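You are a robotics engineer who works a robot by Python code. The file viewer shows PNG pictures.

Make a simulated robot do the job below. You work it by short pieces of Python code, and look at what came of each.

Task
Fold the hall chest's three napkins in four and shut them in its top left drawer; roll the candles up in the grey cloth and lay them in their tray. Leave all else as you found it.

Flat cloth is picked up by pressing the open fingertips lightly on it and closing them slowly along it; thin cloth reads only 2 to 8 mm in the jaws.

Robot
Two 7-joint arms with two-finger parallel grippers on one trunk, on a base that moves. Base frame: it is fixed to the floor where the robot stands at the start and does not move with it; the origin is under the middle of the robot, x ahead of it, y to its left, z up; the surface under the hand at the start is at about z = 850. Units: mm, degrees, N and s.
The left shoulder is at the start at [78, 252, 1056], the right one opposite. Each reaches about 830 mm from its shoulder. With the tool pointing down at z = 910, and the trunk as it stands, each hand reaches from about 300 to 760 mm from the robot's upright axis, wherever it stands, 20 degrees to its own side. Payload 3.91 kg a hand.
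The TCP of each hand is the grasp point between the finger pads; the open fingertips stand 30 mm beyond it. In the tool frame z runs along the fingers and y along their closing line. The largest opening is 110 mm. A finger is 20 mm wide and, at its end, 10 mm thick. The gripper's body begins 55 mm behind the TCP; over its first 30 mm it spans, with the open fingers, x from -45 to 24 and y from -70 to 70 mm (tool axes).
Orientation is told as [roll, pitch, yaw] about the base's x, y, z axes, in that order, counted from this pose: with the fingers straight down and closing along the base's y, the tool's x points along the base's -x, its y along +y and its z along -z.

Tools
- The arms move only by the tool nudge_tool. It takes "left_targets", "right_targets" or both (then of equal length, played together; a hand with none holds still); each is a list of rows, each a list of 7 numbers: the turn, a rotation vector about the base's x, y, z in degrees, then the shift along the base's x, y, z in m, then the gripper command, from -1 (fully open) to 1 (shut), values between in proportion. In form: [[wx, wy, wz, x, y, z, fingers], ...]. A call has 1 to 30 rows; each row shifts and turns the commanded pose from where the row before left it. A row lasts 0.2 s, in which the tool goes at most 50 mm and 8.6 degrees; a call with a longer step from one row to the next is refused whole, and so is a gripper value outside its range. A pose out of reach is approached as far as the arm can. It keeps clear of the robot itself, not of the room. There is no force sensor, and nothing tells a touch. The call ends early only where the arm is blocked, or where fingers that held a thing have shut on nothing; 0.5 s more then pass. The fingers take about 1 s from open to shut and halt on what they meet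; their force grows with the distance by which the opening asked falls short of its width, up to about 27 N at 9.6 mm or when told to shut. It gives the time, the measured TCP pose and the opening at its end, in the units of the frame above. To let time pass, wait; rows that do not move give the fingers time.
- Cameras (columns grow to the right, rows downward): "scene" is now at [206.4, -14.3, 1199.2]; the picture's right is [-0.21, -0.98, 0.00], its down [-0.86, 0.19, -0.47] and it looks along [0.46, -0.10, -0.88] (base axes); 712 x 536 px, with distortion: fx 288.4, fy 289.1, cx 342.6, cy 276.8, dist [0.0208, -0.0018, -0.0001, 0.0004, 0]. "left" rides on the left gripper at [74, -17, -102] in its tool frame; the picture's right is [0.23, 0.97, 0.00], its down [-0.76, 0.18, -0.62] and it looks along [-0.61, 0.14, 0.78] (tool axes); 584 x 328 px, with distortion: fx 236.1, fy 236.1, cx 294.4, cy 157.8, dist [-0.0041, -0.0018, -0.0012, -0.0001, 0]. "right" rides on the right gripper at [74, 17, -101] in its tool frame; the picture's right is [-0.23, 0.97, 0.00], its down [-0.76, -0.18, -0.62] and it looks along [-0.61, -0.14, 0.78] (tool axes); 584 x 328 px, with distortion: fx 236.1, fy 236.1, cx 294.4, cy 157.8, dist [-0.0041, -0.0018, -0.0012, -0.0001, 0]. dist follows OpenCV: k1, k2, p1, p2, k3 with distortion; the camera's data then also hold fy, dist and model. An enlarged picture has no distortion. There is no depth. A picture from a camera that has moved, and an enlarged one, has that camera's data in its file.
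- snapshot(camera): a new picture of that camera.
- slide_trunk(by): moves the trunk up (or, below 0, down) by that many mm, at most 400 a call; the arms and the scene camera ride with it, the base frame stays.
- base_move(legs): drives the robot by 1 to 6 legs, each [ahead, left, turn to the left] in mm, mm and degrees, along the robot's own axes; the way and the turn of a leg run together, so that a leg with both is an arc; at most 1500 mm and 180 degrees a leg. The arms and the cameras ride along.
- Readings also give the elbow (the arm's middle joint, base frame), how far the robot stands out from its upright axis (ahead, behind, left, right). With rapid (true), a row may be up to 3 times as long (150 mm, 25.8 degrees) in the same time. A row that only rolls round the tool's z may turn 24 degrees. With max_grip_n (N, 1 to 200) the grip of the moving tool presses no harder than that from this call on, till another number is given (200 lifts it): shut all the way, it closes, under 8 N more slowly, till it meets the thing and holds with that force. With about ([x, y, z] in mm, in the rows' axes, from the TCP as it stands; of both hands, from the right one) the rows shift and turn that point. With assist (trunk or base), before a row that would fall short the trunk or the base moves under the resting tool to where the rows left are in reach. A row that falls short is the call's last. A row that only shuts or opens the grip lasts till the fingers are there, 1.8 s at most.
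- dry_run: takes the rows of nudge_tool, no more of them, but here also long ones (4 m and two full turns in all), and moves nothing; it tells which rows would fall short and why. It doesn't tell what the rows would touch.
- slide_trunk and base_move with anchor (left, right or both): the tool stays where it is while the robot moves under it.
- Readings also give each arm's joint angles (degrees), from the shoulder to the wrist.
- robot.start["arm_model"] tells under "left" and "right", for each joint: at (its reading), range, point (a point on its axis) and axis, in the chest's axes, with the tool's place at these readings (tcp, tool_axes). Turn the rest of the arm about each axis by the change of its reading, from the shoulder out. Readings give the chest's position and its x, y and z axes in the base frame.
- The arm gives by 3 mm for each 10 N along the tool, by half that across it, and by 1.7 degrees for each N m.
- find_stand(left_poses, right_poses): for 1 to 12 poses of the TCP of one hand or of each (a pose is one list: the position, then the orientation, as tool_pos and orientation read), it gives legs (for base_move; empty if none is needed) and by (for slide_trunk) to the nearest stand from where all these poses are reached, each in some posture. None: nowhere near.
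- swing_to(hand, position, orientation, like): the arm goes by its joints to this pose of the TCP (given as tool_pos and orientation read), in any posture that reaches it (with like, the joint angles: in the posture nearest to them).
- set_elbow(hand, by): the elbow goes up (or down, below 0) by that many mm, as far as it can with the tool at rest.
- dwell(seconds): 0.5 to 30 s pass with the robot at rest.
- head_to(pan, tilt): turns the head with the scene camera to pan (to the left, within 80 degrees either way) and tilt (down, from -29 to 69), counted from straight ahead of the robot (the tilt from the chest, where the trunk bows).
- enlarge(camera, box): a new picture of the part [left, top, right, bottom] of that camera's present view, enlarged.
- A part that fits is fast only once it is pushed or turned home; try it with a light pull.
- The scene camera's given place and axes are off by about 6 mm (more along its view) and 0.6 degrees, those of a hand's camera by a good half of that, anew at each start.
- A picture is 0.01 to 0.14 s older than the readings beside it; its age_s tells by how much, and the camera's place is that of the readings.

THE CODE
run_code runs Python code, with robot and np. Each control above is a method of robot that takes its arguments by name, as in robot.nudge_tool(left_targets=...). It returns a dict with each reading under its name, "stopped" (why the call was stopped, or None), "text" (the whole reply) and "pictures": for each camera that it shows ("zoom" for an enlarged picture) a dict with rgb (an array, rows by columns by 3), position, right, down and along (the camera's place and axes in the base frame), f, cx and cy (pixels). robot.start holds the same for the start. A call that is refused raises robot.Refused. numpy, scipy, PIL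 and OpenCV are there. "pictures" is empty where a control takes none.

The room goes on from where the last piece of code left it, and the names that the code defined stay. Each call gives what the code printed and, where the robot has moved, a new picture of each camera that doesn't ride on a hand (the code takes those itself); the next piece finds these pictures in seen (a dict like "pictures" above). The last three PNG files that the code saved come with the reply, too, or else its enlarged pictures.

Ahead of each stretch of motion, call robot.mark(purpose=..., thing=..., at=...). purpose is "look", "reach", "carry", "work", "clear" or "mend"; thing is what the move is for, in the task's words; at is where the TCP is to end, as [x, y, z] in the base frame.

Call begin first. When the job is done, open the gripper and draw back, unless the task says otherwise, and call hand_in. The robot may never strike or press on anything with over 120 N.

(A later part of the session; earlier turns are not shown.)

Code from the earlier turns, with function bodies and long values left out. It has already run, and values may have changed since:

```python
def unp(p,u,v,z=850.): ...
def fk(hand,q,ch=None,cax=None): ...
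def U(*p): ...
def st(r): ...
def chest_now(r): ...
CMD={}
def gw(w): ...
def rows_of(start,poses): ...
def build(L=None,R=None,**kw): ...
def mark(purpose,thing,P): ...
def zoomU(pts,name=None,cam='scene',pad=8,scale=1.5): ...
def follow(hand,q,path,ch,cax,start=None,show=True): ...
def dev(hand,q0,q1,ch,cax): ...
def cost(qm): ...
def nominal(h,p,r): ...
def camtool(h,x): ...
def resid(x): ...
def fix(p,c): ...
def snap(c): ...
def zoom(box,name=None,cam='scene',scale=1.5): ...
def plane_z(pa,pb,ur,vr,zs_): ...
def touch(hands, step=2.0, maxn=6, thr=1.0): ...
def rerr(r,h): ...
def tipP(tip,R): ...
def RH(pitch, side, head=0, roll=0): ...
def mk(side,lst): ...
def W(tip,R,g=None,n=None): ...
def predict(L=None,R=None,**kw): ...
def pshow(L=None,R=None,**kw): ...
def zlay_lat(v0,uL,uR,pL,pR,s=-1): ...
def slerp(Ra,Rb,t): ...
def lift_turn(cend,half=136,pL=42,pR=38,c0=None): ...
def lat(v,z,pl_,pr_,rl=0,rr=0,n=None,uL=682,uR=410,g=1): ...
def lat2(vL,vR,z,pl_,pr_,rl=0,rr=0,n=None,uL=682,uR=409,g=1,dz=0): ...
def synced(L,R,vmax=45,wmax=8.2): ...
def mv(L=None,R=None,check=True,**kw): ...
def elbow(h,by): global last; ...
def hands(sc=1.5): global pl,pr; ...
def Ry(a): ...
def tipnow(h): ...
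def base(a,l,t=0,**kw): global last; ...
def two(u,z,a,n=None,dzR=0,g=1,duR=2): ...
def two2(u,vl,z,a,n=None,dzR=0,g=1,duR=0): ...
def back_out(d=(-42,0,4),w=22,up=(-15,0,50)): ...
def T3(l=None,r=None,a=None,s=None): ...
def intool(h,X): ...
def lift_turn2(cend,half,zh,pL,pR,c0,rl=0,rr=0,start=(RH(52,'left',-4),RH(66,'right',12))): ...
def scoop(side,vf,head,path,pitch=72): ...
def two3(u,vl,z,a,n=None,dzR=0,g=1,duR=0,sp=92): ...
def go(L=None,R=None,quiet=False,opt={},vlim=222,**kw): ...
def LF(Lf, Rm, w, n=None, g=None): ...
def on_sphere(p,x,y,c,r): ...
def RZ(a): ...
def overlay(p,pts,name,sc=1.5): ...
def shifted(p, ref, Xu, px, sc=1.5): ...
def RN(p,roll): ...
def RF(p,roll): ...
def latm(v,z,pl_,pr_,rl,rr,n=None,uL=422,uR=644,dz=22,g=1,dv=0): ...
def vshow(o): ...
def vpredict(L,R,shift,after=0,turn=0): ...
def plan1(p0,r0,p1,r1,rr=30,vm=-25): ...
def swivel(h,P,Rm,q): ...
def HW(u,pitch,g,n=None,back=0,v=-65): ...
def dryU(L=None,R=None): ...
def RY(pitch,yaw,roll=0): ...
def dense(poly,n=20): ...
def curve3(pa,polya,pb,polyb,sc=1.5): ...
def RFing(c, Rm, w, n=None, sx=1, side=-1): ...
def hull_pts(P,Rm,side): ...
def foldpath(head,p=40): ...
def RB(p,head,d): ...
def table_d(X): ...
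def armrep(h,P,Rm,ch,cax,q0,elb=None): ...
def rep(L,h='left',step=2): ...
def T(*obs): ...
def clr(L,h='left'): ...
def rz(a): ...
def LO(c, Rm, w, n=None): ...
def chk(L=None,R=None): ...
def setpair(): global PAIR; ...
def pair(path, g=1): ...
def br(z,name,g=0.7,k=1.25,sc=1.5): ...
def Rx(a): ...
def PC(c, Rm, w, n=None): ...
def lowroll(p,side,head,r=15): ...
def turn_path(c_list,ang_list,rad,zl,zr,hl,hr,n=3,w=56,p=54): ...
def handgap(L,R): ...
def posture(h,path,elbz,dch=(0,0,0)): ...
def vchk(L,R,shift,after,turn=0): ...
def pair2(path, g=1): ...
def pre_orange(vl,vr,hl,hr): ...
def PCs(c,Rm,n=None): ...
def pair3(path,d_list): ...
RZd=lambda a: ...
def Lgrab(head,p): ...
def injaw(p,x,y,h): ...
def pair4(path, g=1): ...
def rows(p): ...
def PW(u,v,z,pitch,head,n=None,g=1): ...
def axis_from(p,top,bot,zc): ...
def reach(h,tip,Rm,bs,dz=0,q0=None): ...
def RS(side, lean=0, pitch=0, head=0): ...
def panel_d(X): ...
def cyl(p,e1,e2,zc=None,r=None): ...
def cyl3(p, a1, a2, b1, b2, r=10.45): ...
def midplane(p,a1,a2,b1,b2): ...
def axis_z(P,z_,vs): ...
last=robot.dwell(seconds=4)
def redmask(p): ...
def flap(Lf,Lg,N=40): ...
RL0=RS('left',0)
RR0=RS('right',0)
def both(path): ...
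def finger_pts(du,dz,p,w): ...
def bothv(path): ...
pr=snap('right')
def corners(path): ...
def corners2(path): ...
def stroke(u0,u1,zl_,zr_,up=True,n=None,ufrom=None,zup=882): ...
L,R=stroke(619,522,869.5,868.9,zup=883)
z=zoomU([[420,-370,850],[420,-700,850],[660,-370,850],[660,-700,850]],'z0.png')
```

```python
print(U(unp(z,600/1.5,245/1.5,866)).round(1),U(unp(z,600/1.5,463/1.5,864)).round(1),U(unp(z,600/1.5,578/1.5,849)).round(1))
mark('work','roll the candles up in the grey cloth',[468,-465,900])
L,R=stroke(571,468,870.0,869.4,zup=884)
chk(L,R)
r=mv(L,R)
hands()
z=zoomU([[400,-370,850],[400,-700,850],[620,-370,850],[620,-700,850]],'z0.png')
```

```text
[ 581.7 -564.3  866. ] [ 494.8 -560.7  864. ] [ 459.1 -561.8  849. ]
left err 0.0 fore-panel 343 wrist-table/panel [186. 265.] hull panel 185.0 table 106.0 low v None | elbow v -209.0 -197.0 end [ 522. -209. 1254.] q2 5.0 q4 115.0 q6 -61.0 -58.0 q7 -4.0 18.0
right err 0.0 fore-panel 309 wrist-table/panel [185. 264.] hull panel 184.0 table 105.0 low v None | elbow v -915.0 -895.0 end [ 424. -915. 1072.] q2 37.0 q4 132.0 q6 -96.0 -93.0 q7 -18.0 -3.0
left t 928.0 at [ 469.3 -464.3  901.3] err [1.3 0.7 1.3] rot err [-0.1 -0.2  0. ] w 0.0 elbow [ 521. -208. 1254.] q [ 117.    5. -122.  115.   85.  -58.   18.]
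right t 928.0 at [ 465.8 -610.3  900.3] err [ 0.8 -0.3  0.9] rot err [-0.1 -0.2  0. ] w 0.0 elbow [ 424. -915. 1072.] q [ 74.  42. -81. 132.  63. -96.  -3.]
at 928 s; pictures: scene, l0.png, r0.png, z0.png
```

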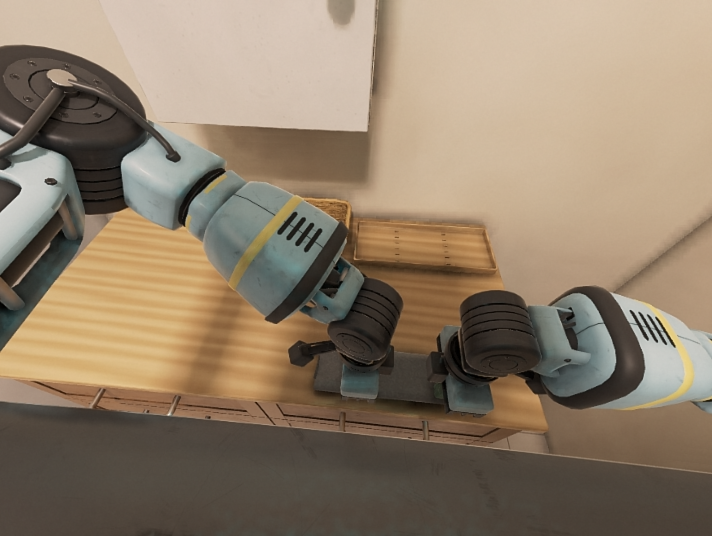

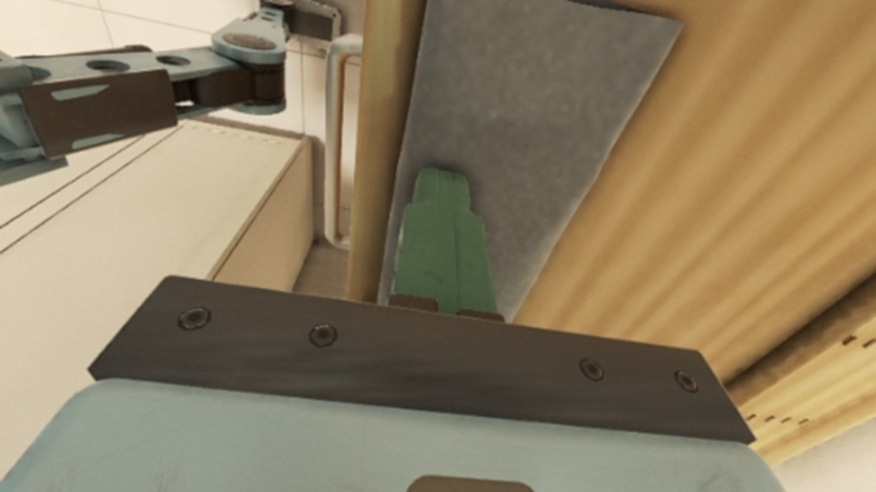

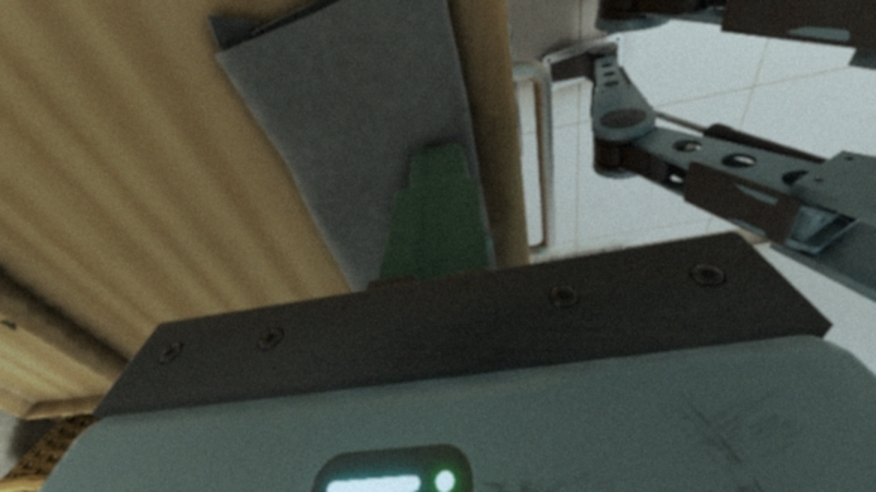

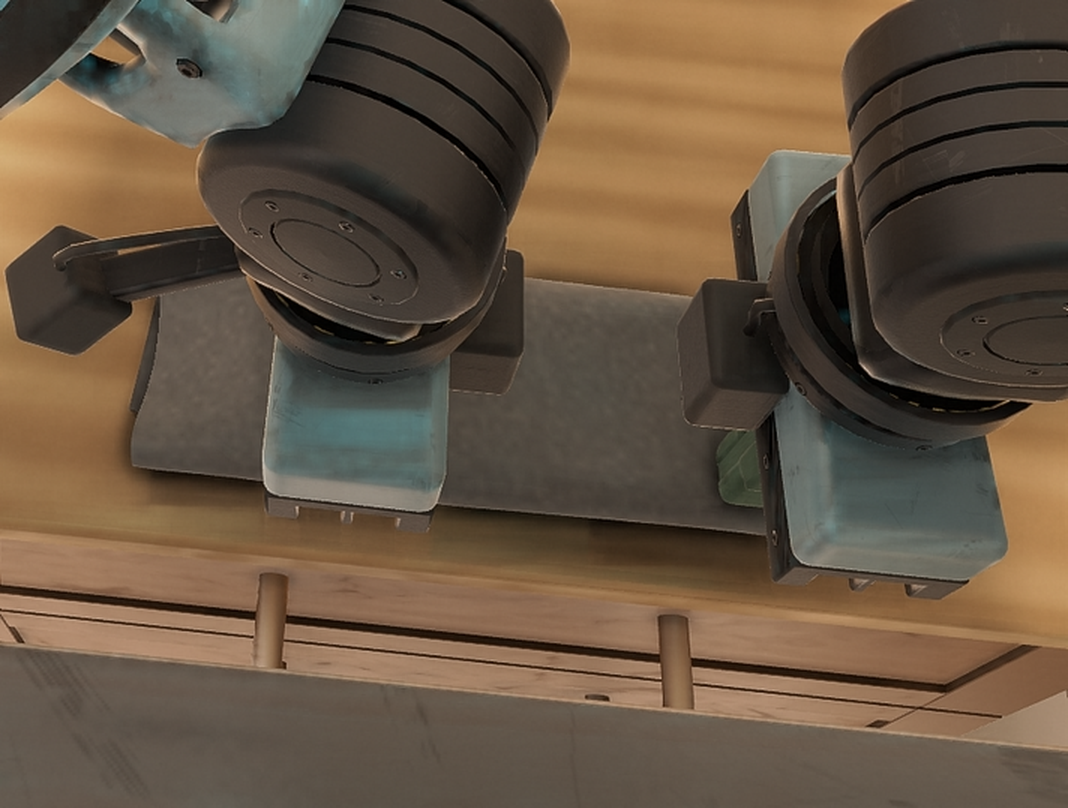

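```python
print('far',U(unp(z,600/1.5,287/1.5,866)).round(1),'near',U(unp(z,600/1.5,518/1.5,860)).round(1),U(unp(z,135/1.5,465/1.5,862)).round(1))
L=[W([468,-463,888],RL0,1,1),W([480,-420,925],RL0,gw(40),2),W([505,-340,965],RL0,-1,3)]
R=[W([465,-610,888],RR0,1,1),W([474,-590,905],RR0,gw(40),2),W([487,-536,892],RR0,gw(102),3)]
chk(L,R); print(handgap(L,R))
mark('reach','the rolled-up candles',[487,-536,922])
r=mv(L,R); st(r)
hands()
z=zoomU([[400,-370,850],[400,-700,850],[620,-370,850],[620,-700,850]],'z0.png')
```

```text
far [ 534.1 -563.7  866. ] near [ 450.3 -560.8  860. ] [ 452.2 -395.2  862. ]
left err 0.0 fore-panel 362 wrist-table/panel [204. 283.] hull panel 203.0 table 124.0 low v None | elbow v -203.0 -63.0 end [ 469.  -63. 1317.] q2 6.0 q4 127.0 q6 -64.0 -59.0 q7 -1.0 18.0
right err 0.0 fore-panel 305 wrist-table/panel [204. 283.] hull panel 203.0 table 124.0 low v None | elbow v -915.0 -841.0 end [ 469. -841. 1069.] q2 27.0 q4 133.0 q6 -100.0 -98.0 q7 -2.0 2.0
[23. 35. 48. 62. 78. 82.]
left t 929.9 at [ 506.7 -339.5  994.1] err [ 1.7  0.5 -0.9] rot err [-0.3  0.  -0.1] w 109.5 elbow [ 469.  -63. 1319.] q [ 131.   31. -122.  127.   96.  -63.   -2.]
right t 929.9 at [ 488.7 -536.6  922.2] err [ 1.7 -0.6  0.2] rot err [-0.1  0.1 -0.1] w 101.8 elbow [ 470. -841. 1069.] q [  78.   27.  -80.  122.   66. -100.    2.]
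stopped None; time_s 929.9; robot x, y, heading [109.4, -477.5, -5.0]; stands out [420.0, 280.0, 470.0, 440.0]; chest position [129.3, -482.0, 1220.3]; chest axes [[0.9512, -0.0801, -0.2979], [0.084, 0.9965, 0.0005], [0.2969, -0.0255, 0.9546]]; trunk travel left (down, up) [-469.0, 45.0]; head pan, tilt [5.0, 51.9]; 
left uvz [ 506.7 -339.5  994.1] ori [0.0, -0.3, -95.4] w 109.5 elbow [ 469.  -63. 1319.] q [130.9, 31.0, -121.6, 126.8, 95.9, -63.0, -1.8]
right uvz [ 488.7 -536.6  922.2] ori [0.1, 0.1, 84.6] w 101.8 elbow [ 470. -841. 1069.] q [78.4, 26.8, -79.8, 122.4, 66.3, -100.5, 1.7]
at 930 s; pictures: scene, l0.png, r0.png, z0.png
```

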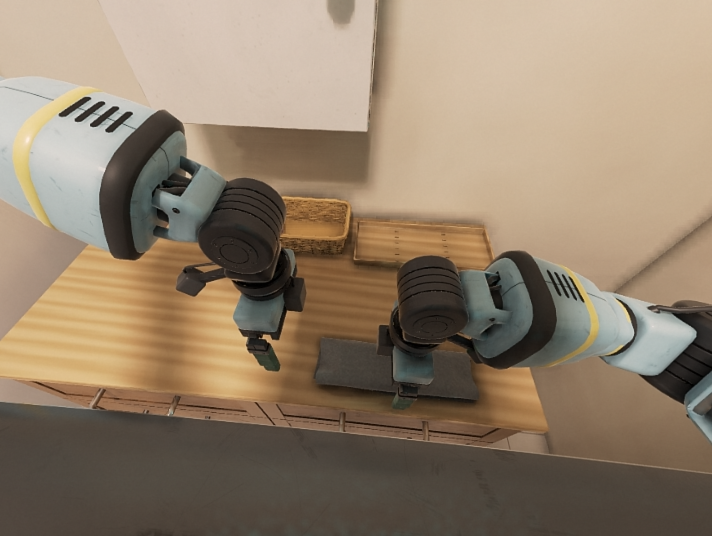

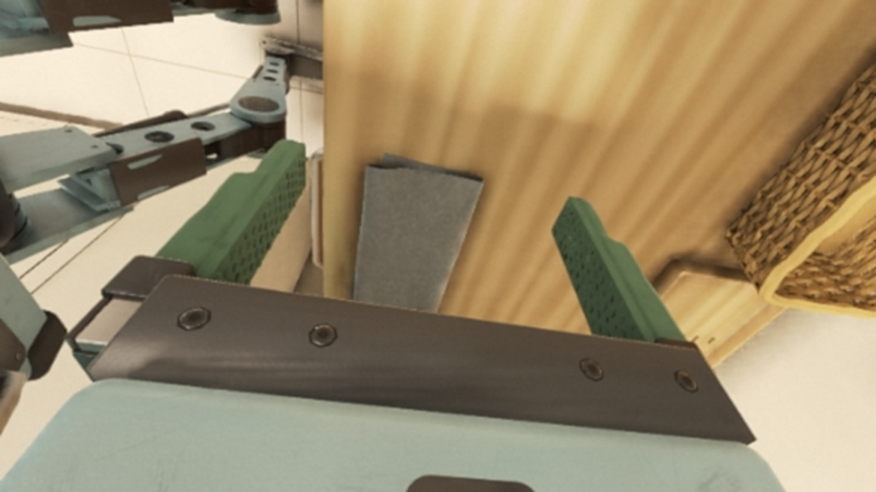

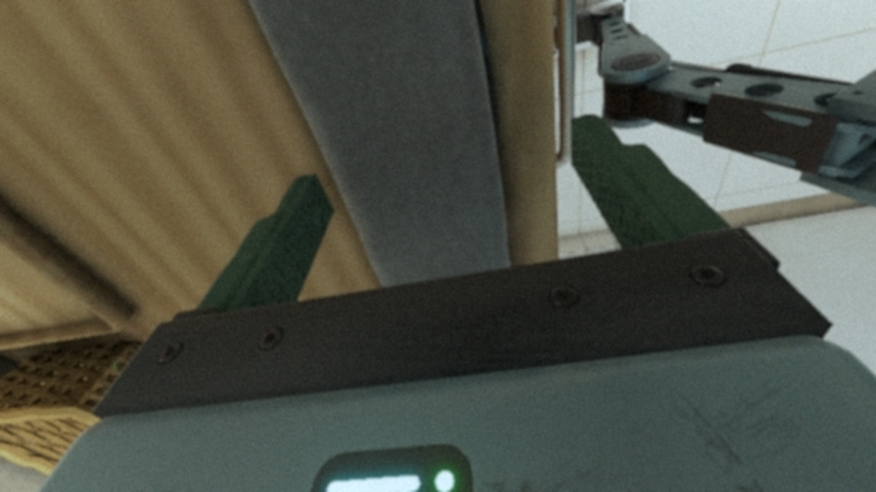

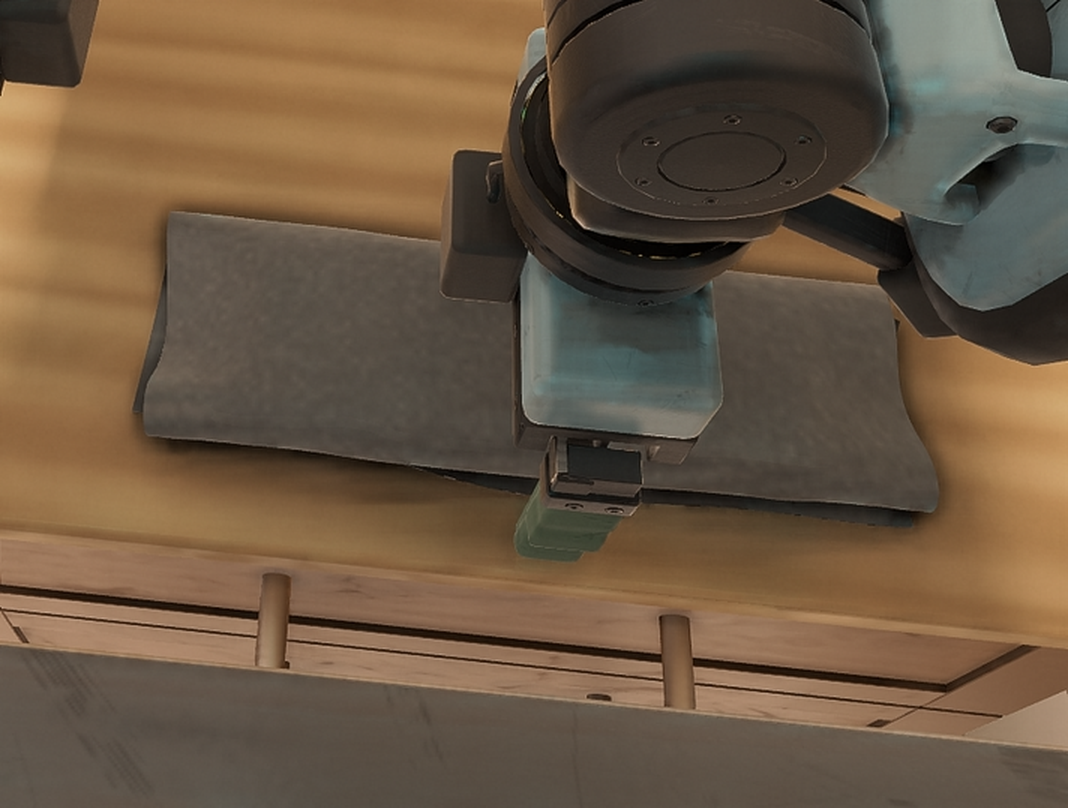

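```python
st(last)
print('scene far',U(unp(z,400/1.5,236/1.5,866)).round(1),U(unp(z,780/1.5,277/1.5,866)).round(1),'near',U(unp(z,480/1.5,473/1.5,858)).round(1),U(unp(z,700/1.5,492/1.5,858)).round(1),'tail',U(unp(z,700/1.5,506/1.5,849)).round(1))
print('ends',U(unp(z,168/1.5,212/1.5,866)).round(1),U(unp(z,146/1.5,432/1.5,860)).round(1),U(unp(z,936/1.5,508/1.5,860)).round(1),U(unp(z,895/1.5,310/1.5,866)).round(1))
for a in [(250,0),(315,150),(383,280),(477,0),(495,150),(510,260)]:
    print(a,U(unp(pr,a[0]/1.5,a[1]/1.5,864)).round(1))
zl=zoom([215,85,345,160],'zl.png','left'); zr=zoom([140,0,440,190],'zr.png','right')
```

```text
stopped None; time_s 929.9; robot x, y, heading [109.4, -477.5, -5.0]; stands out [420.0, 280.0, 470.0, 440.0]; chest position [129.3, -482.0, 1220.3]; chest axes [[0.9512, -0.0801, -0.2979], [0.084, 0.9965, 0.0005], [0.2969, -0.0255, 0.9546]]; trunk travel left (down, up) [-469.0, 45.0]; head pan, tilt [5.0, 51.9]; 
left uvz [ 506.7 -339.5  994.1] ori [0.0, -0.3, -95.4] w 109.5 elbow [ 469.  -63. 1319.] q [130.9, 31.0, -121.6, 126.8, 95.9, -63.0, -1.8]
right uvz [ 488.7 -536.6  922.2] ori [0.1, 0.1, 84.6] w 101.8 elbow [ 470. -841. 1069.] q [78.4, 26.8, -79.8, 122.4, 66.3, -100.5, 1.7]
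scene far [ 548.4 -485.6  866. ] [ 545.1 -633.2  866. ] near [ 462.4 -518.5  858. ] [ 463.3 -597.1  858. ] tail [ 461.1 -599.   849. ]
ends [ 550.  -392.6  866. ] [ 464.9 -396.3  860. ] [ 465.  -679.4  860. ] [ 535.7 -675.3  866. ]
(250, 0) [ 545.2 -606.3  864. ]
(315, 150) [ 548.2 -545.7  864. ]
(383, 280) [ 545.5 -454.8  864. ]
(477, 0) [ 463.2 -587.2  864. ]
(495, 150) [ 464.7 -526.6  864. ]
(510, 260) [ 465.5 -454.4  864. ]
at 930 s; pictures: zl.png, zr.png
```

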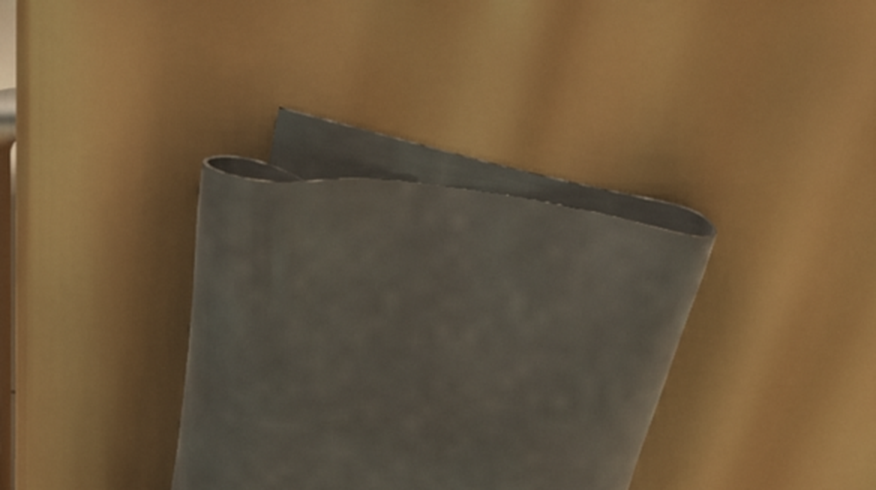

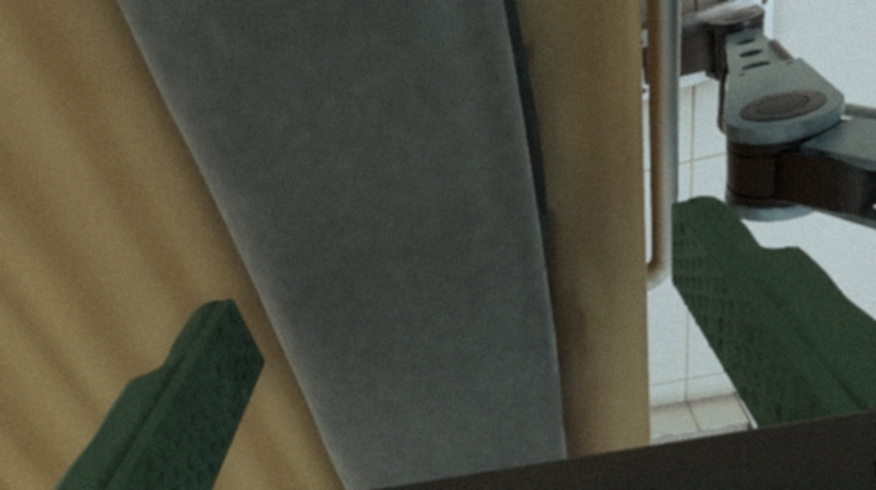

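```python
mark('reach','the rolled-up candles',[505,-536,879])
R=[W([503,-536,882],RR0,gw(102),1),W([505,-536,856],RR0,gw(102),2),W([505,-536,849],RR0,gw(98),1),W([505,-536,849],RR0,gw(58),6),W([505,-536,849],RR0,gw(34),2)]
r=mv(None,R,opt={'max_grip_n':12})
hands()
z=zoomU([[400,-370,850],[400,-700,850],[620,-370,850],[620,-700,850]],'z0.png')
```

```text
right t 933.8 at [ 506.5 -536.3  879.7] err [ 1.5 -0.3  0.7] rot err [-0.1  0.3 -0.1] w 64.8 elbow [ 462. -841. 1054.] q [ 76.  27. -82. 116.  62. -96.  -4.]
at 934 s; pictures: scene, l0.png, r0.png, z0.png
```

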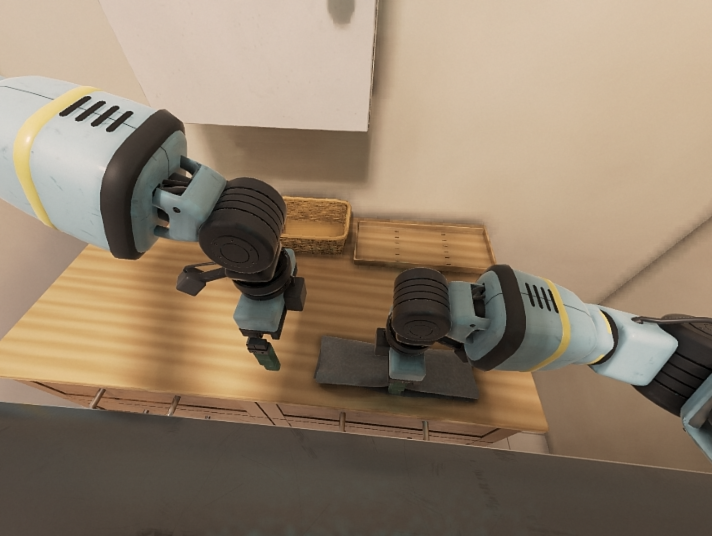

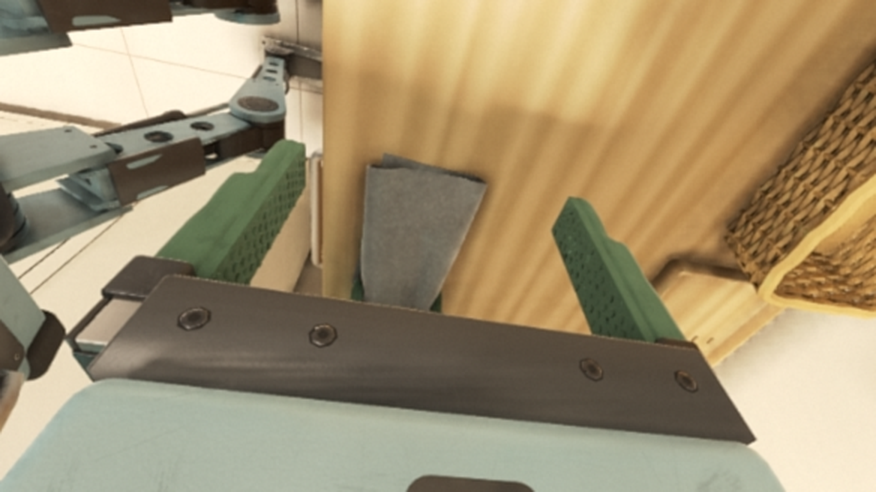

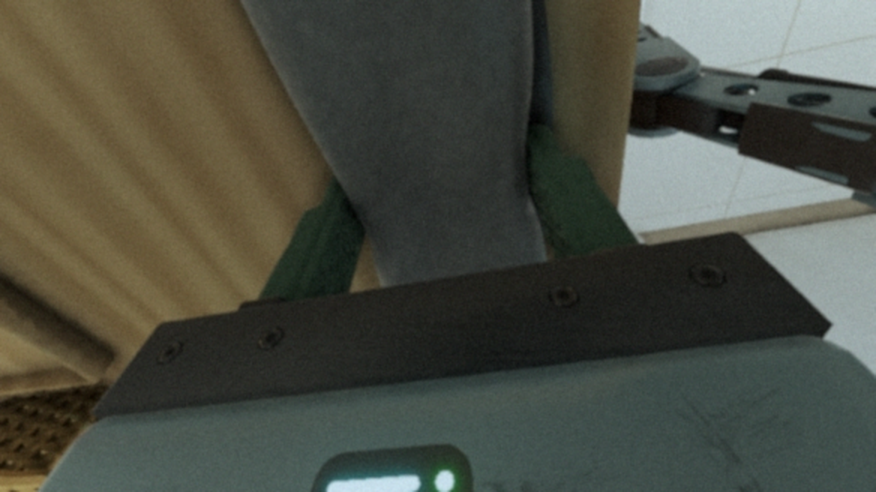

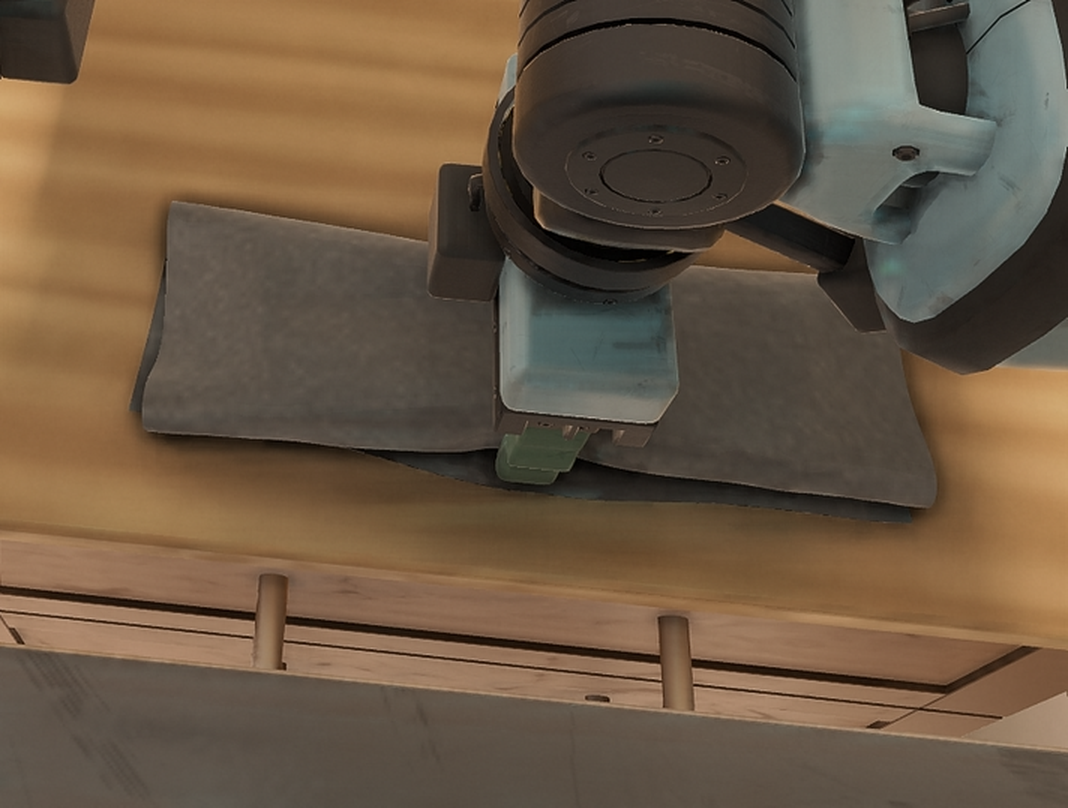

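```python
mark('carry','the rolled-up candles',[508,-536,893])
R=[W([506,-536,862],RR0,gw(34),3)]
r=mv(None,R)
hands()
z=zoomU([[400,-370,850],[400,-700,850],[620,-370,850],[620,-700,850]],'z0.png')
```

```text
right t 935.4 at [ 507.1 -536.2  892.5] err [ 1.1 -0.2  0.5] rot err [-0.  -0.2  0. ] w 49.3 elbow [ 465. -841. 1059.] q [ 76.  27. -81. 117.  63. -97.  -3.]
at 938 s; pictures: scene, l0.png, r0.png, z0.png
```

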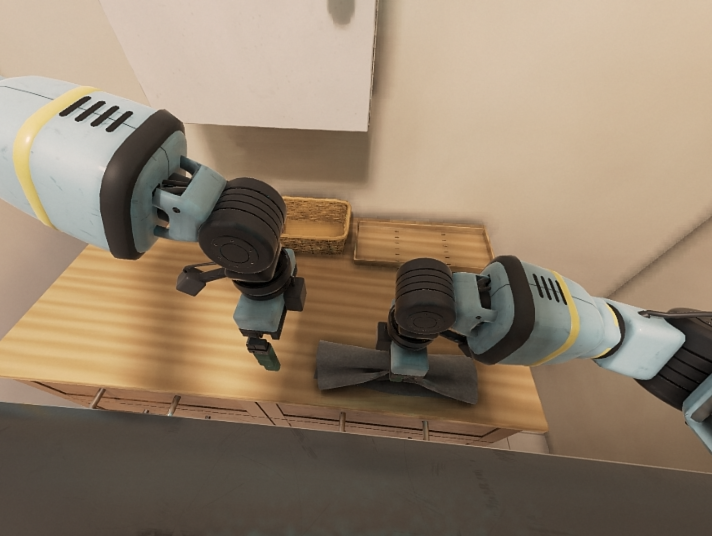

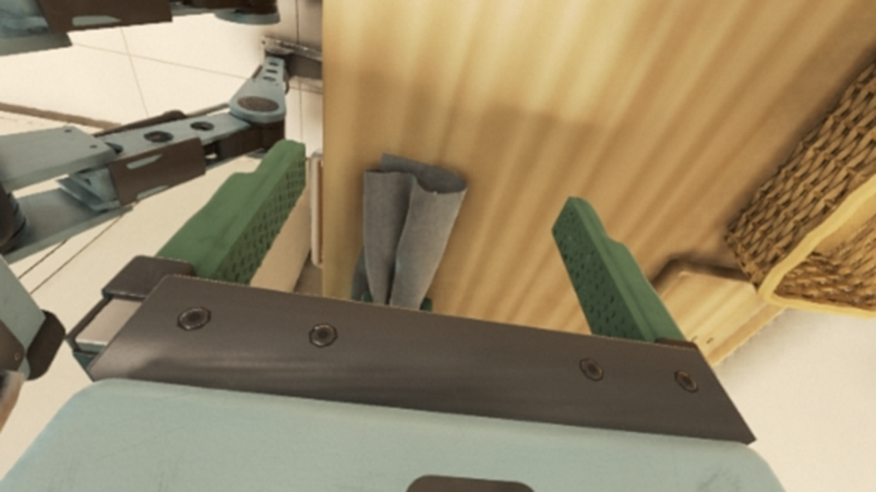

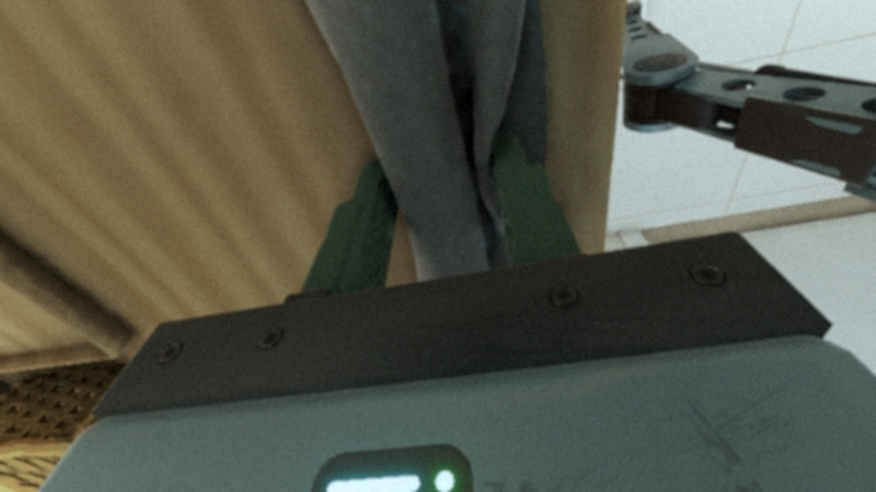

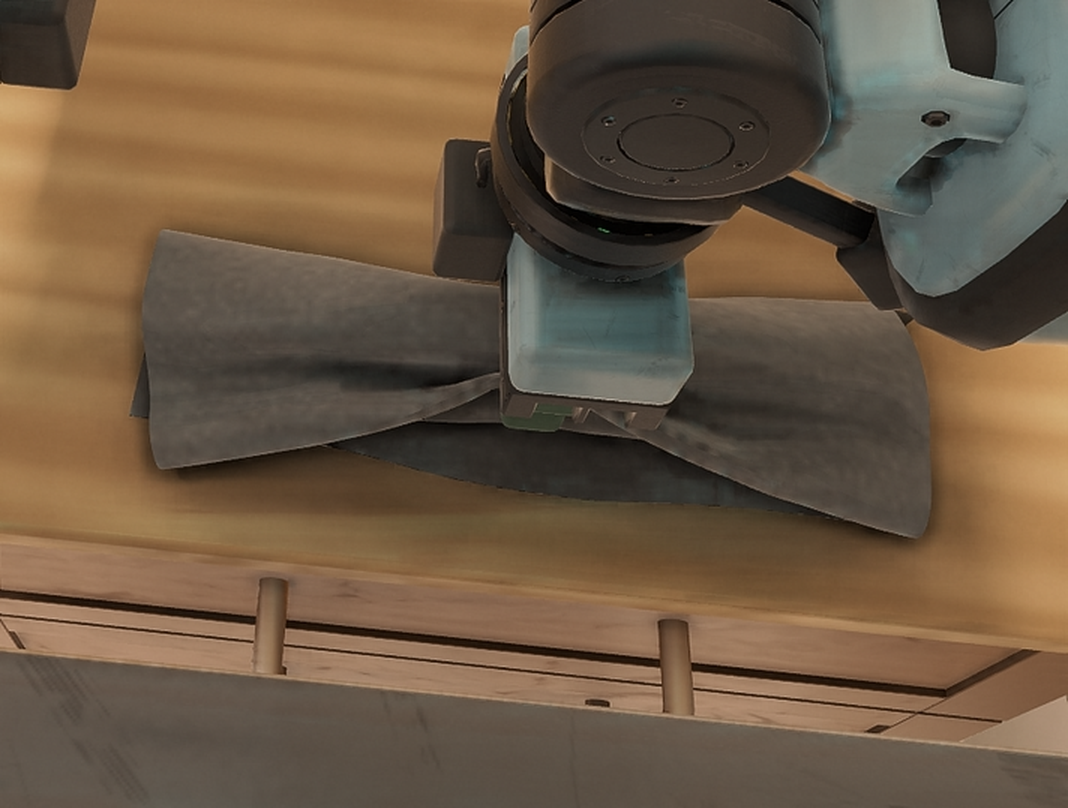

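```python
s_=robot.snapshot(camera='right'); print({k:v for k,v in s_.items() if k not in('pictures',)}.get('text'))
zl=zoom([205,90,335,215],'zl.png','left'); zr=zoom([160,0,460,190],'zr.png','right')
z=zoomU([[440,-440,850],[440,-640,850],[570,-440,890],[570,-640,890]],'z0.png')
```

```text
taken
at 944 s; pictures: zl.png, zr.png, z0.png
```

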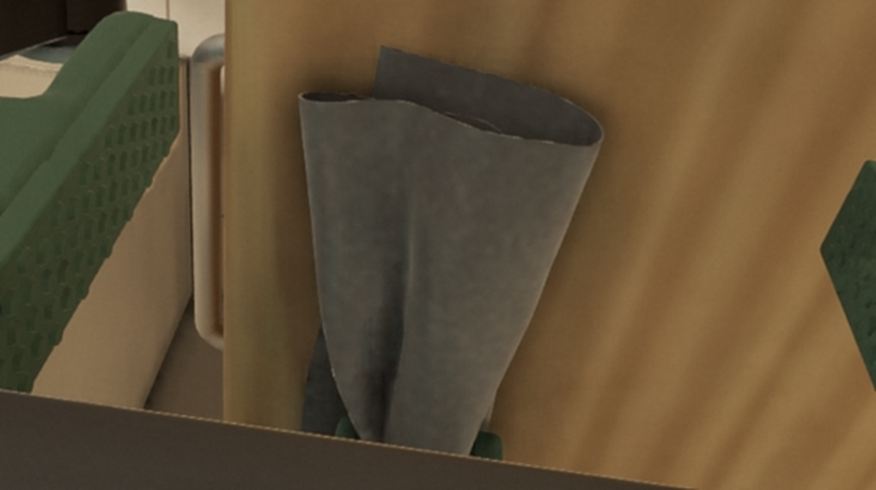

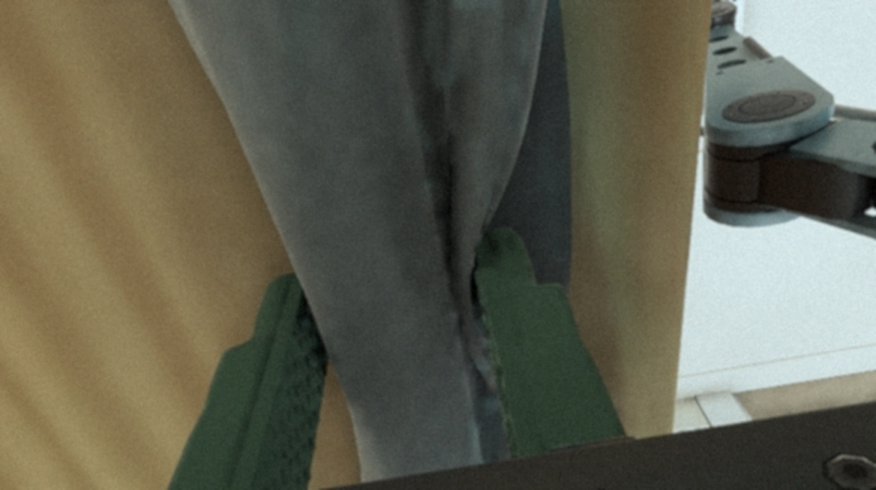

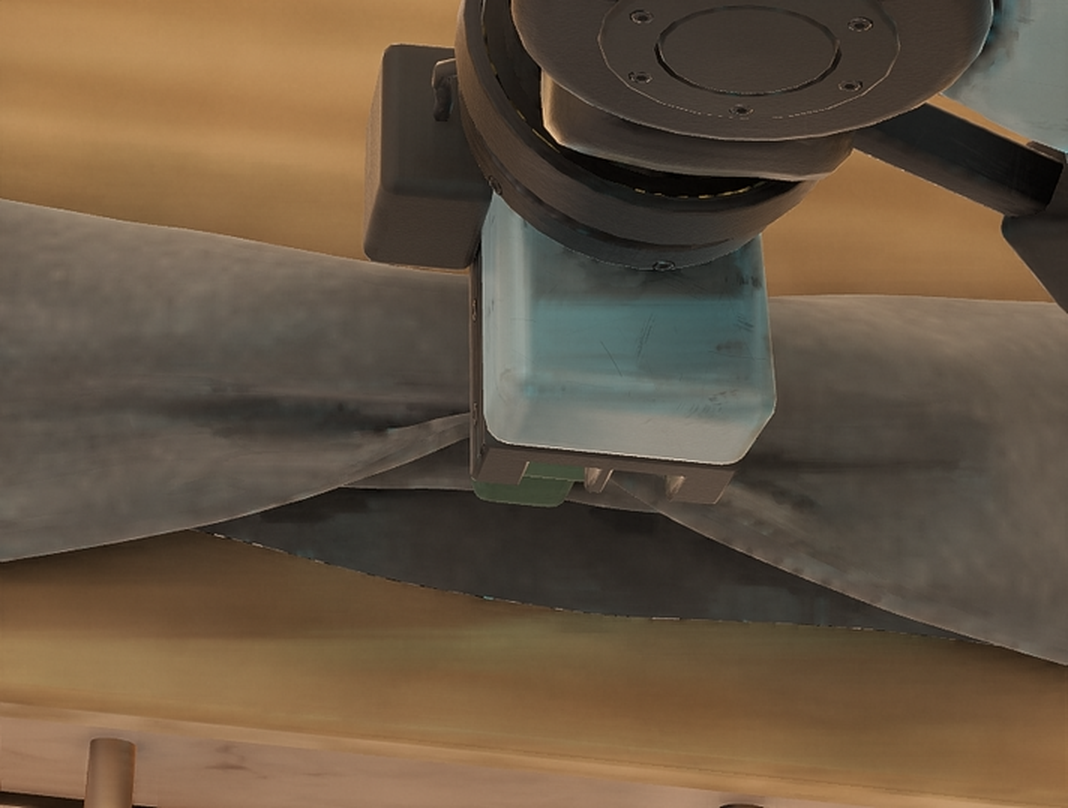

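```python
r=robot.dwell(seconds=0.5); st(r)
print(U(zl['position']).round(1),U(zr['position']).round(1),U(z['position']).round(1))
# profile points near the grip
for nm,(x,y) in dict(far_sil=(300,275),far_sil2=(330,370),valley=(455,270),ridge=(480,240)).items():
    print(nm,[U(unp(zr,x/1.5,y/1.5,zz)).round(0).tolist() for zz in (860,870,880,890)])
for nm,(x,y) in dict(far_sil=(460,278),valley=(440,410),ridge=(460,425),nose=(400,488)).items():
    print(nm,[U(unp(z,x/1.5,y/1.5,zz)).round(0).tolist() for zz in (855,860,870,880,890)])
```

```text
stopped None; time_s 945.0; robot x, y, heading [109.4, -477.4, -5.0]; stands out [420.0, 280.0, 470.0, 440.0]; chest position [128.8, -480.8, 1220.5]; chest axes [[0.9514, -0.0802, -0.2973], [0.084, 0.9965, -0.0001], [0.2963, -0.0249, 0.9548]]; trunk travel left (down, up) [-469.0, 45.0]; head pan, tilt [5.0, 51.9]; 
left uvz [ 506.3 -339.1  994.6] ori [0.1, -0.3, -95.4] w 109.5 elbow [ 469.  -63. 1320.] q [131.0, 31.0, -121.5, 126.8, 95.9, -63.1, -1.7]
right uvz [ 507.3 -535.9  896.7] ori [0.1, -0.2, 84.8] w 37.1 elbow [ 465. -842. 1061.] q [76.8, 26.9, -80.9, 117.3, 63.5, -97.1, -3.1]
[ 489.9 -263.5 1092.2] [ 490.4 -603.4  994.7] [ 299.8 -459.2 1383. ]
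far_sil [[530.0, -543.0, 860.0], [527.0, -547.0, 870.0], [524.0, -552.0, 880.0], [521.0, -556.0, 890.0]]
far_sil2 [[531.0, -514.0, 860.0], [528.0, -520.0, 870.0], [525.0, -527.0, 880.0], [522.0, -534.0, 890.0]]
valley [[493.0, -536.0, 860.0], [493.0, -541.0, 870.0], [492.0, -546.0, 880.0], [492.0, -551.0, 890.0]]
ridge [[486.0, -542.0, 860.0], [486.0, -546.0, 870.0], [487.0, -551.0, 880.0], [487.0, -556.0, 890.0]]
far_sil [[537.0, -524.0, 855.0], [535.0, -524.0, 860.0], [530.0, -522.0, 870.0], [526.0, -521.0, 880.0], [521.0, -520.0, 890.0]]
valley [[503.0, -519.0, 855.0], [501.0, -519.0, 860.0], [497.0, -518.0, 870.0], [493.0, -517.0, 880.0], [490.0, -515.0, 890.0]]
ridge [[500.0, -524.0, 855.0], [498.0, -524.0, 860.0], [494.0, -522.0, 870.0], [490.0, -521.0, 880.0], [487.0, -520.0, 890.0]]
nose [[483.0, -510.0, 855.0], [482.0, -510.0, 860.0], [478.0, -509.0, 870.0], [475.0, -508.0, 880.0], [471.0, -507.0, 890.0]]
at 945 s; pictures: scene
```

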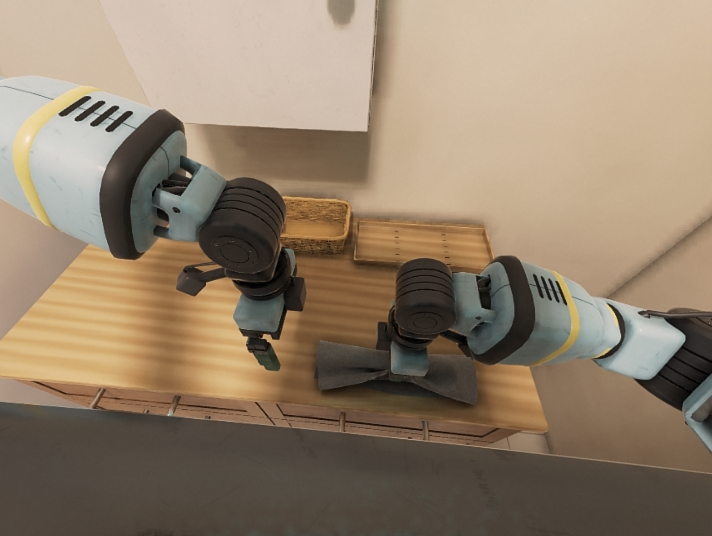

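```python
z=zoomU([[400,-370,850],[400,-700,850],[620,-370,850],[620,-700,850]],'z0.png')
for nm,(x,y,zz) in dict(Lfar=(163,231,870),Lnear=(158,467,856),Ltail=(131,414,849),Lmid=(143,330,868),Rnear=(920,537,856),Rmid=(929,400,868),Rfar=(900,315,866)).items():
    print(nm,U(unp(z,x/1.5,y/1.5,zz)).round(1))
for nm,(x,y,zz) in dict(Lfar=(602,140,870),Lnear=(301,96,856),Ltail=(381,47,849),Ltop=(440,115,870),inner=(470,121,852)).items():
    print('leftcam',nm,U(unp(zl,x/1.5,y/1.5,zz)).round(1))
print(T((z,163,231),(zl,602,140)),T((z,158,467),(zl,301,96)),T((z,131,414),(zl,381,47)))
```

```text
Lfar [ 541.1 -393.1  870. ]
Lnear [ 455.5 -402.7  856. ]
Ltail [ 475.9 -389.   849. ]
Lmid [ 501.3 -391.1  868. ]
Rnear [ 457.2 -673.7  856. ]
Rmid [ 502.4 -680.9  868. ]
Rfar [ 535.3 -677.   866. ]
leftcam Lfar [ 538.8 -391.   870. ]
leftcam Lnear [ 454.  -403.9  856. ]
leftcam Ltail [ 474.1 -387.3  849. ]
leftcam Ltop [ 493.5 -393.1  870. ]
leftcam inner [ 502.8 -403.7  852. ]
(array([ 540.4, -392.6,  868.6]), array([1.4, 1.4])) (array([ 454.6, -402.8,  858.2]), array([0.3, 0.3])) (array([ 475. , -388.4,  848.4]), array([1.2, 1.2]))
at 949 s; pictures: z0.png
```

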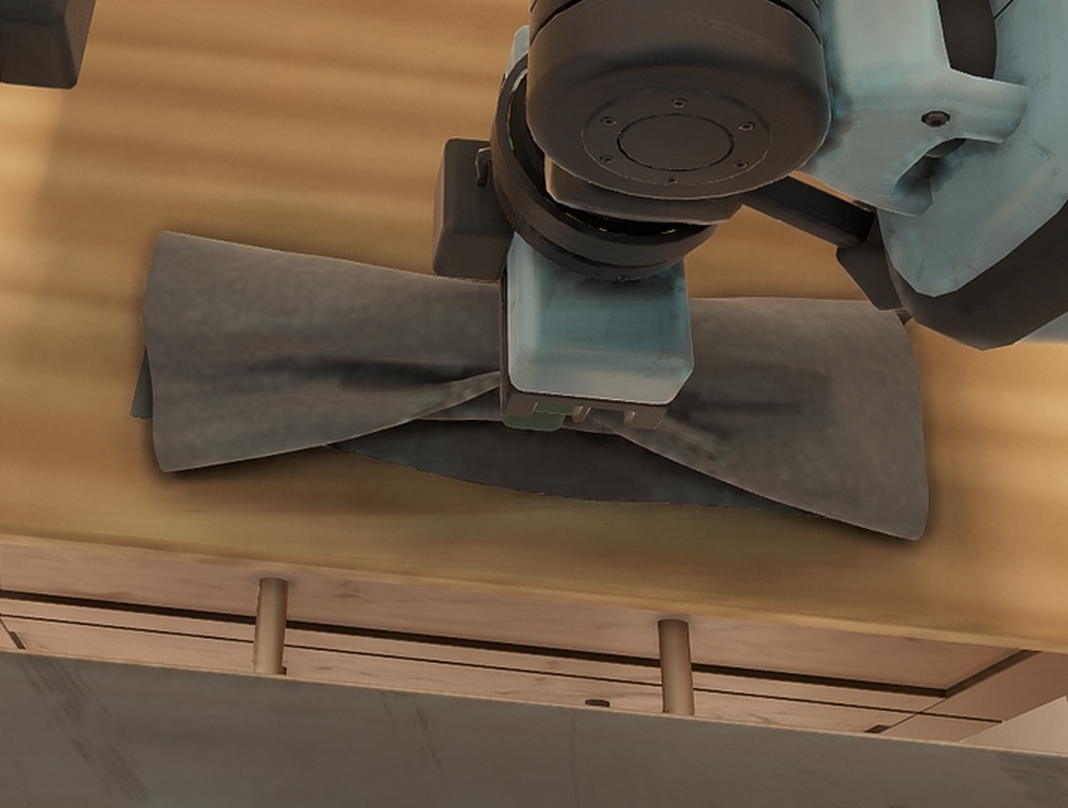

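```python
def cab_d(P):
    P=np.atleast_2d(P); lo=np.array([790,-465,1153]); hi=np.array([940,-95,1900]); return np.linalg.norm(np.maximum(np.maximum(lo-P,P-hi),0),axis=1)
def bask_d(P):
    P=np.atleast_2d(P); lo=np.array([789,-440,848]); hi=np.array([935,-195,902]); return np.linalg.norm(np.maximum(np.maximum(lo-P,P-hi),0),axis=1)
ch,cax=chest_now(last)
for pit in (10,20,25,30,35,40):
    RLp=RS('left',0,pit); RRp=RS('right',0,pit)
    L=[W([506,-415,900],RL0,1,3),W([700,-460,935],RS('left',0,pit*0.7),1,8),W([815,-488,925],RLp,1,5),W([828,-488,862],RLp,1,3)]
    R=[W([506,-661,900],RR0,1,3),W([696,-706,935],RS('right',0,pit*0.7),1,8),W([808,-734,925],RRp,1,5),W([821,-734,862],RRp,1,3)]
    L_,R_=synced(L,R); o=predict(L_,R_); ps_=build(L_,R_)
    res=[]
    for h in ('left','right'):
        cd=[];
        for q in o[h]['Q']:
            pts,_=fk(h,q,ch,cax); cd.append([cab_d(pts[5]).min(),cab_d(np.array([pts[3]+(pts[5]-pts[3])*t for t in np.linspace(0,1,9)])).min()])
        H=np.concatenate([hull_pts(P,Rm,h) for P,Rm,g in ps_[h]])
        res.append((h,round(o[h]['err'],1),'cab wrist/fore',np.min(cd,0).round().tolist(),'bask',bask_d(H).min().round(),'hullz',H[:,2].min().round(),'wrist',pts[5].round().tolist(),'elb',o[h]['E'][-1].round().tolist(),'q',o[h]['Q'][-1].round().tolist()))
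    n=len(ps_['left']); k=int(np.ceil(n/30)); idx=sorted(set(list(range(k-1,n,k))+[n-1]))[-30:]
    d=robot.dry_run(**{h+'_targets':rows_of(CMD[h],[ps_[h][i] for i in idx]) for h in ps_})
    print(pit,d['text'][:300]); [print('   ',x) for x in res]
```

```text
10 left hand would fall short: row 16, 17, 18, 19 (row 16: the arm is stretched; short by 12.0 mm and 0.0 degrees; the last pose is in reach with the trunk moved by -100.0 mm; with assist the robot looks for a place from which the rows are in reach)
    ('left', np.float64(22.5), 'cab wrist/fore', [31.0, 31.0], 'bask', np.float64(61.0), 'hullz', np.float64(933.0), 'wrist', [762.0, -475.0, 1080.0], 'elb', [488.0, -350.0, 1144.0], 'q', [94.0, -19.0, -95.0, 11.0, 82.0, -65.0, -58.0])
    ('right', np.float64(0.0), 'cab wrist/fore', [265.0, 265.0], 'bask', np.float64(247.0), 'hullz', np.float64(933.0), 'wrist', [783.0, -734.0, 1079.0], 'elb', [493.0, -833.0, 1117.0], 'q', [88.0, 25.0, -74.0, 51.0, 67.0, -75.0, -65.0])
20 every row is in reach
    ('left', np.float64(0.0), 'cab wrist/fore', [59.0, 59.0], 'bask', np.float64(64.0), 'hullz', np.float64(917.0), 'wrist', [753.0, -488.0, 1069.0], 'elb', [490.0, -345.0, 1144.0], 'q', [96.0, -19.0, -116.0, 16.0, 96.0, -58.0, -51.0])
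    ('right', np.float64(0.0), 'cab wrist/fore', [275.0, 275.0], 'bask', np.float64(247.0), 'hullz', np.float64(917.0), 'wrist', [746.0, -734.0, 1069.0], 'elb', [472.0, -871.0, 1106.0], 'q', [84.0, 32.0, -74.0, 66.0, 60.0, -68.0, -56.0])
25 every row is in reach
    ('left', np.float64(0.0), 'cab wrist/fore', [77.0, 77.0], 'bask', np.float64(67.0), 'hullz', np.float64(909.0), 'wrist', [735.0, -488.0, 1061.0], 'elb', [508.0, -306.0, 1163.0], 'q', [101.0, -12.0, -120.0, 35.0, 89.0, -52.0, -35.0])
    ('right', np.float64(0.0), 'cab wrist/fore', [280.0, 280.0], 'bask', np.float64(247.0), 'hullz', np.float64(909.0), 'wrist', [728.0, -734.0, 1061.0], 'elb', [462.0, -885.0, 1101.0], 'q', [83.0, 35.0, -74.0, 71.0, 55.0, -64.0, -51.0])
30 every row is in reach
    ('left', np.float64(0.0), 'cab wrist/fore', [96.0, 96.0], 'bask', np.float64(70.0), 'hullz', np.float64(900.0), 'wrist', [718.0, -488.0, 1053.0], 'elb', [513.0, -292.0, 1174.0], 'q', [103.0, -9.0, -123.0, 44.0, 81.0, -48.0, -23.0])
    ('right', np.float64(0.0), 'cab wrist/fore', [287.0, 287.0], 'bask', np.float64(247.0), 'hullz', np.float64(900.0), 'wrist', [711.0, -734.0, 1053.0], 'elb', [452.0, -896.0, 1097.0], 'q', [81.0, 37.0, -75.0, 76.0, 50.0, -61.0, -46.0])
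35 every row is in reach
    ('left', np.float64(0.0), 'cab wrist/fore', [114.0, 114.0], 'bask', np.float64(73.0), 'hullz', np.float64(890.0), 'wrist', [702.0, -488.0, 1042.0], 'elb', [515.0, -285.0, 1180.0], 'q', [104.0, -8.0, -126.0, 50.0, 73.0, -46.0, -12.0])
    ('right', np.float64(0.0), 'cab wrist/fore', [294.0, 294.0], 'bask', np.float64(247.0), 'hullz', np.float64(890.0), 'wrist', [695.0, -734.0, 1042.0], 'elb', [443.0, -905.0, 1092.0], 'q', [79.0, 39.0, -75.0, 80.0, 44.0, -57.0, -41.0])
40 every row is in reach
    ('left', np.float64(0.0), 'cab wrist/fore', [133.0, 133.0], 'bask', np.float64(72.0), 'hullz', np.float64(881.0), 'wrist', [687.0, -488.0, 1030.0], 'elb', [516.0, -281.0, 1184.0], 'q', [105.0, -8.0, -129.0, 55.0, 64.0, -45.0, -1.0])
    ('right', np.float64(0.0), 'cab wrist/fore', [302.0, 302.0], 'bask', np.float64(247.0), 'hullz', np.float64(881.0), 'wrist', [680.0, -734.0, 1031.0], 'elb', [434.0, -913.0, 1087.0], 'q', [78.0, 41.0, -76.0, 83.0, 37.0, -54.0, -36.0])
at 949 s; pictures: scene
```

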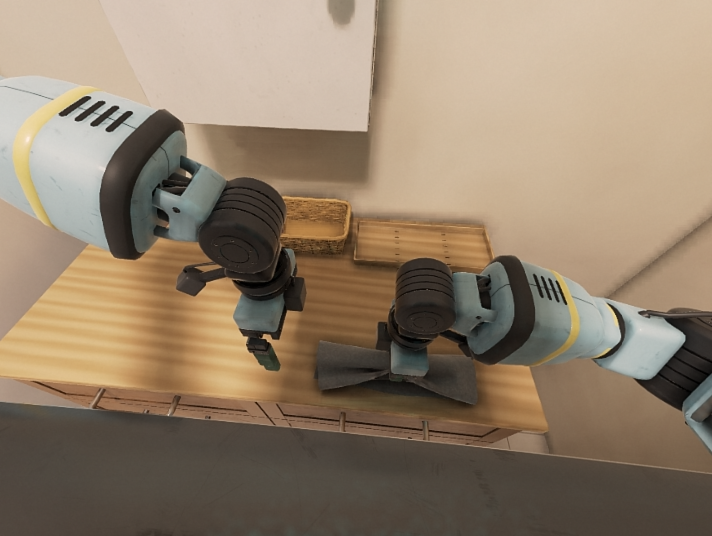

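```python
for lean in (0,6,10,14):
    RLl=RS('left',lean,0)
    L=[W([499,-400,915],RLl,-1,3),W([498,-416,880],RLl,-1,2),W([498,-416,851],RLl,-1,2),W([505,-416,851],RLl,1,4)]
    R=[(CMD['right']['P'].copy(),None,None,n) for n in (3,2,2,4)]
    print(lean,handgap(L,R))
print(CMD['right'],CMD['left'])
```

```text
0 [60. 43. 30. 17.  1. -3. -2. -2. -2. -2. -2.]
6 [64. 51. 40. 29. 14. 10. 10. 10. 10.  9.  9.]
10 [67. 56. 48. 38. 23. 19. 18. 18. 18. 18. 18.]
14 [69. 62. 56. 46. 31. 28. 27. 27. 27. 26. 26.]
{'P': array([ 506., -536.,  892.]), 'R': array([[-0., -1.,  0.],
       [-1.,  0.,  0.],
       [ 0.,  0., -1.]]), 'g': 0.38181818181818183} {'P': array([ 505., -340.,  995.]), 'R': array([[-0.,  1.,  0.],
       [ 1.,  0.,  0.],
       [ 0.,  0., -1.]]), 'g': -1.0}
at 949 s; pictures: none, as the robot has not moved
```

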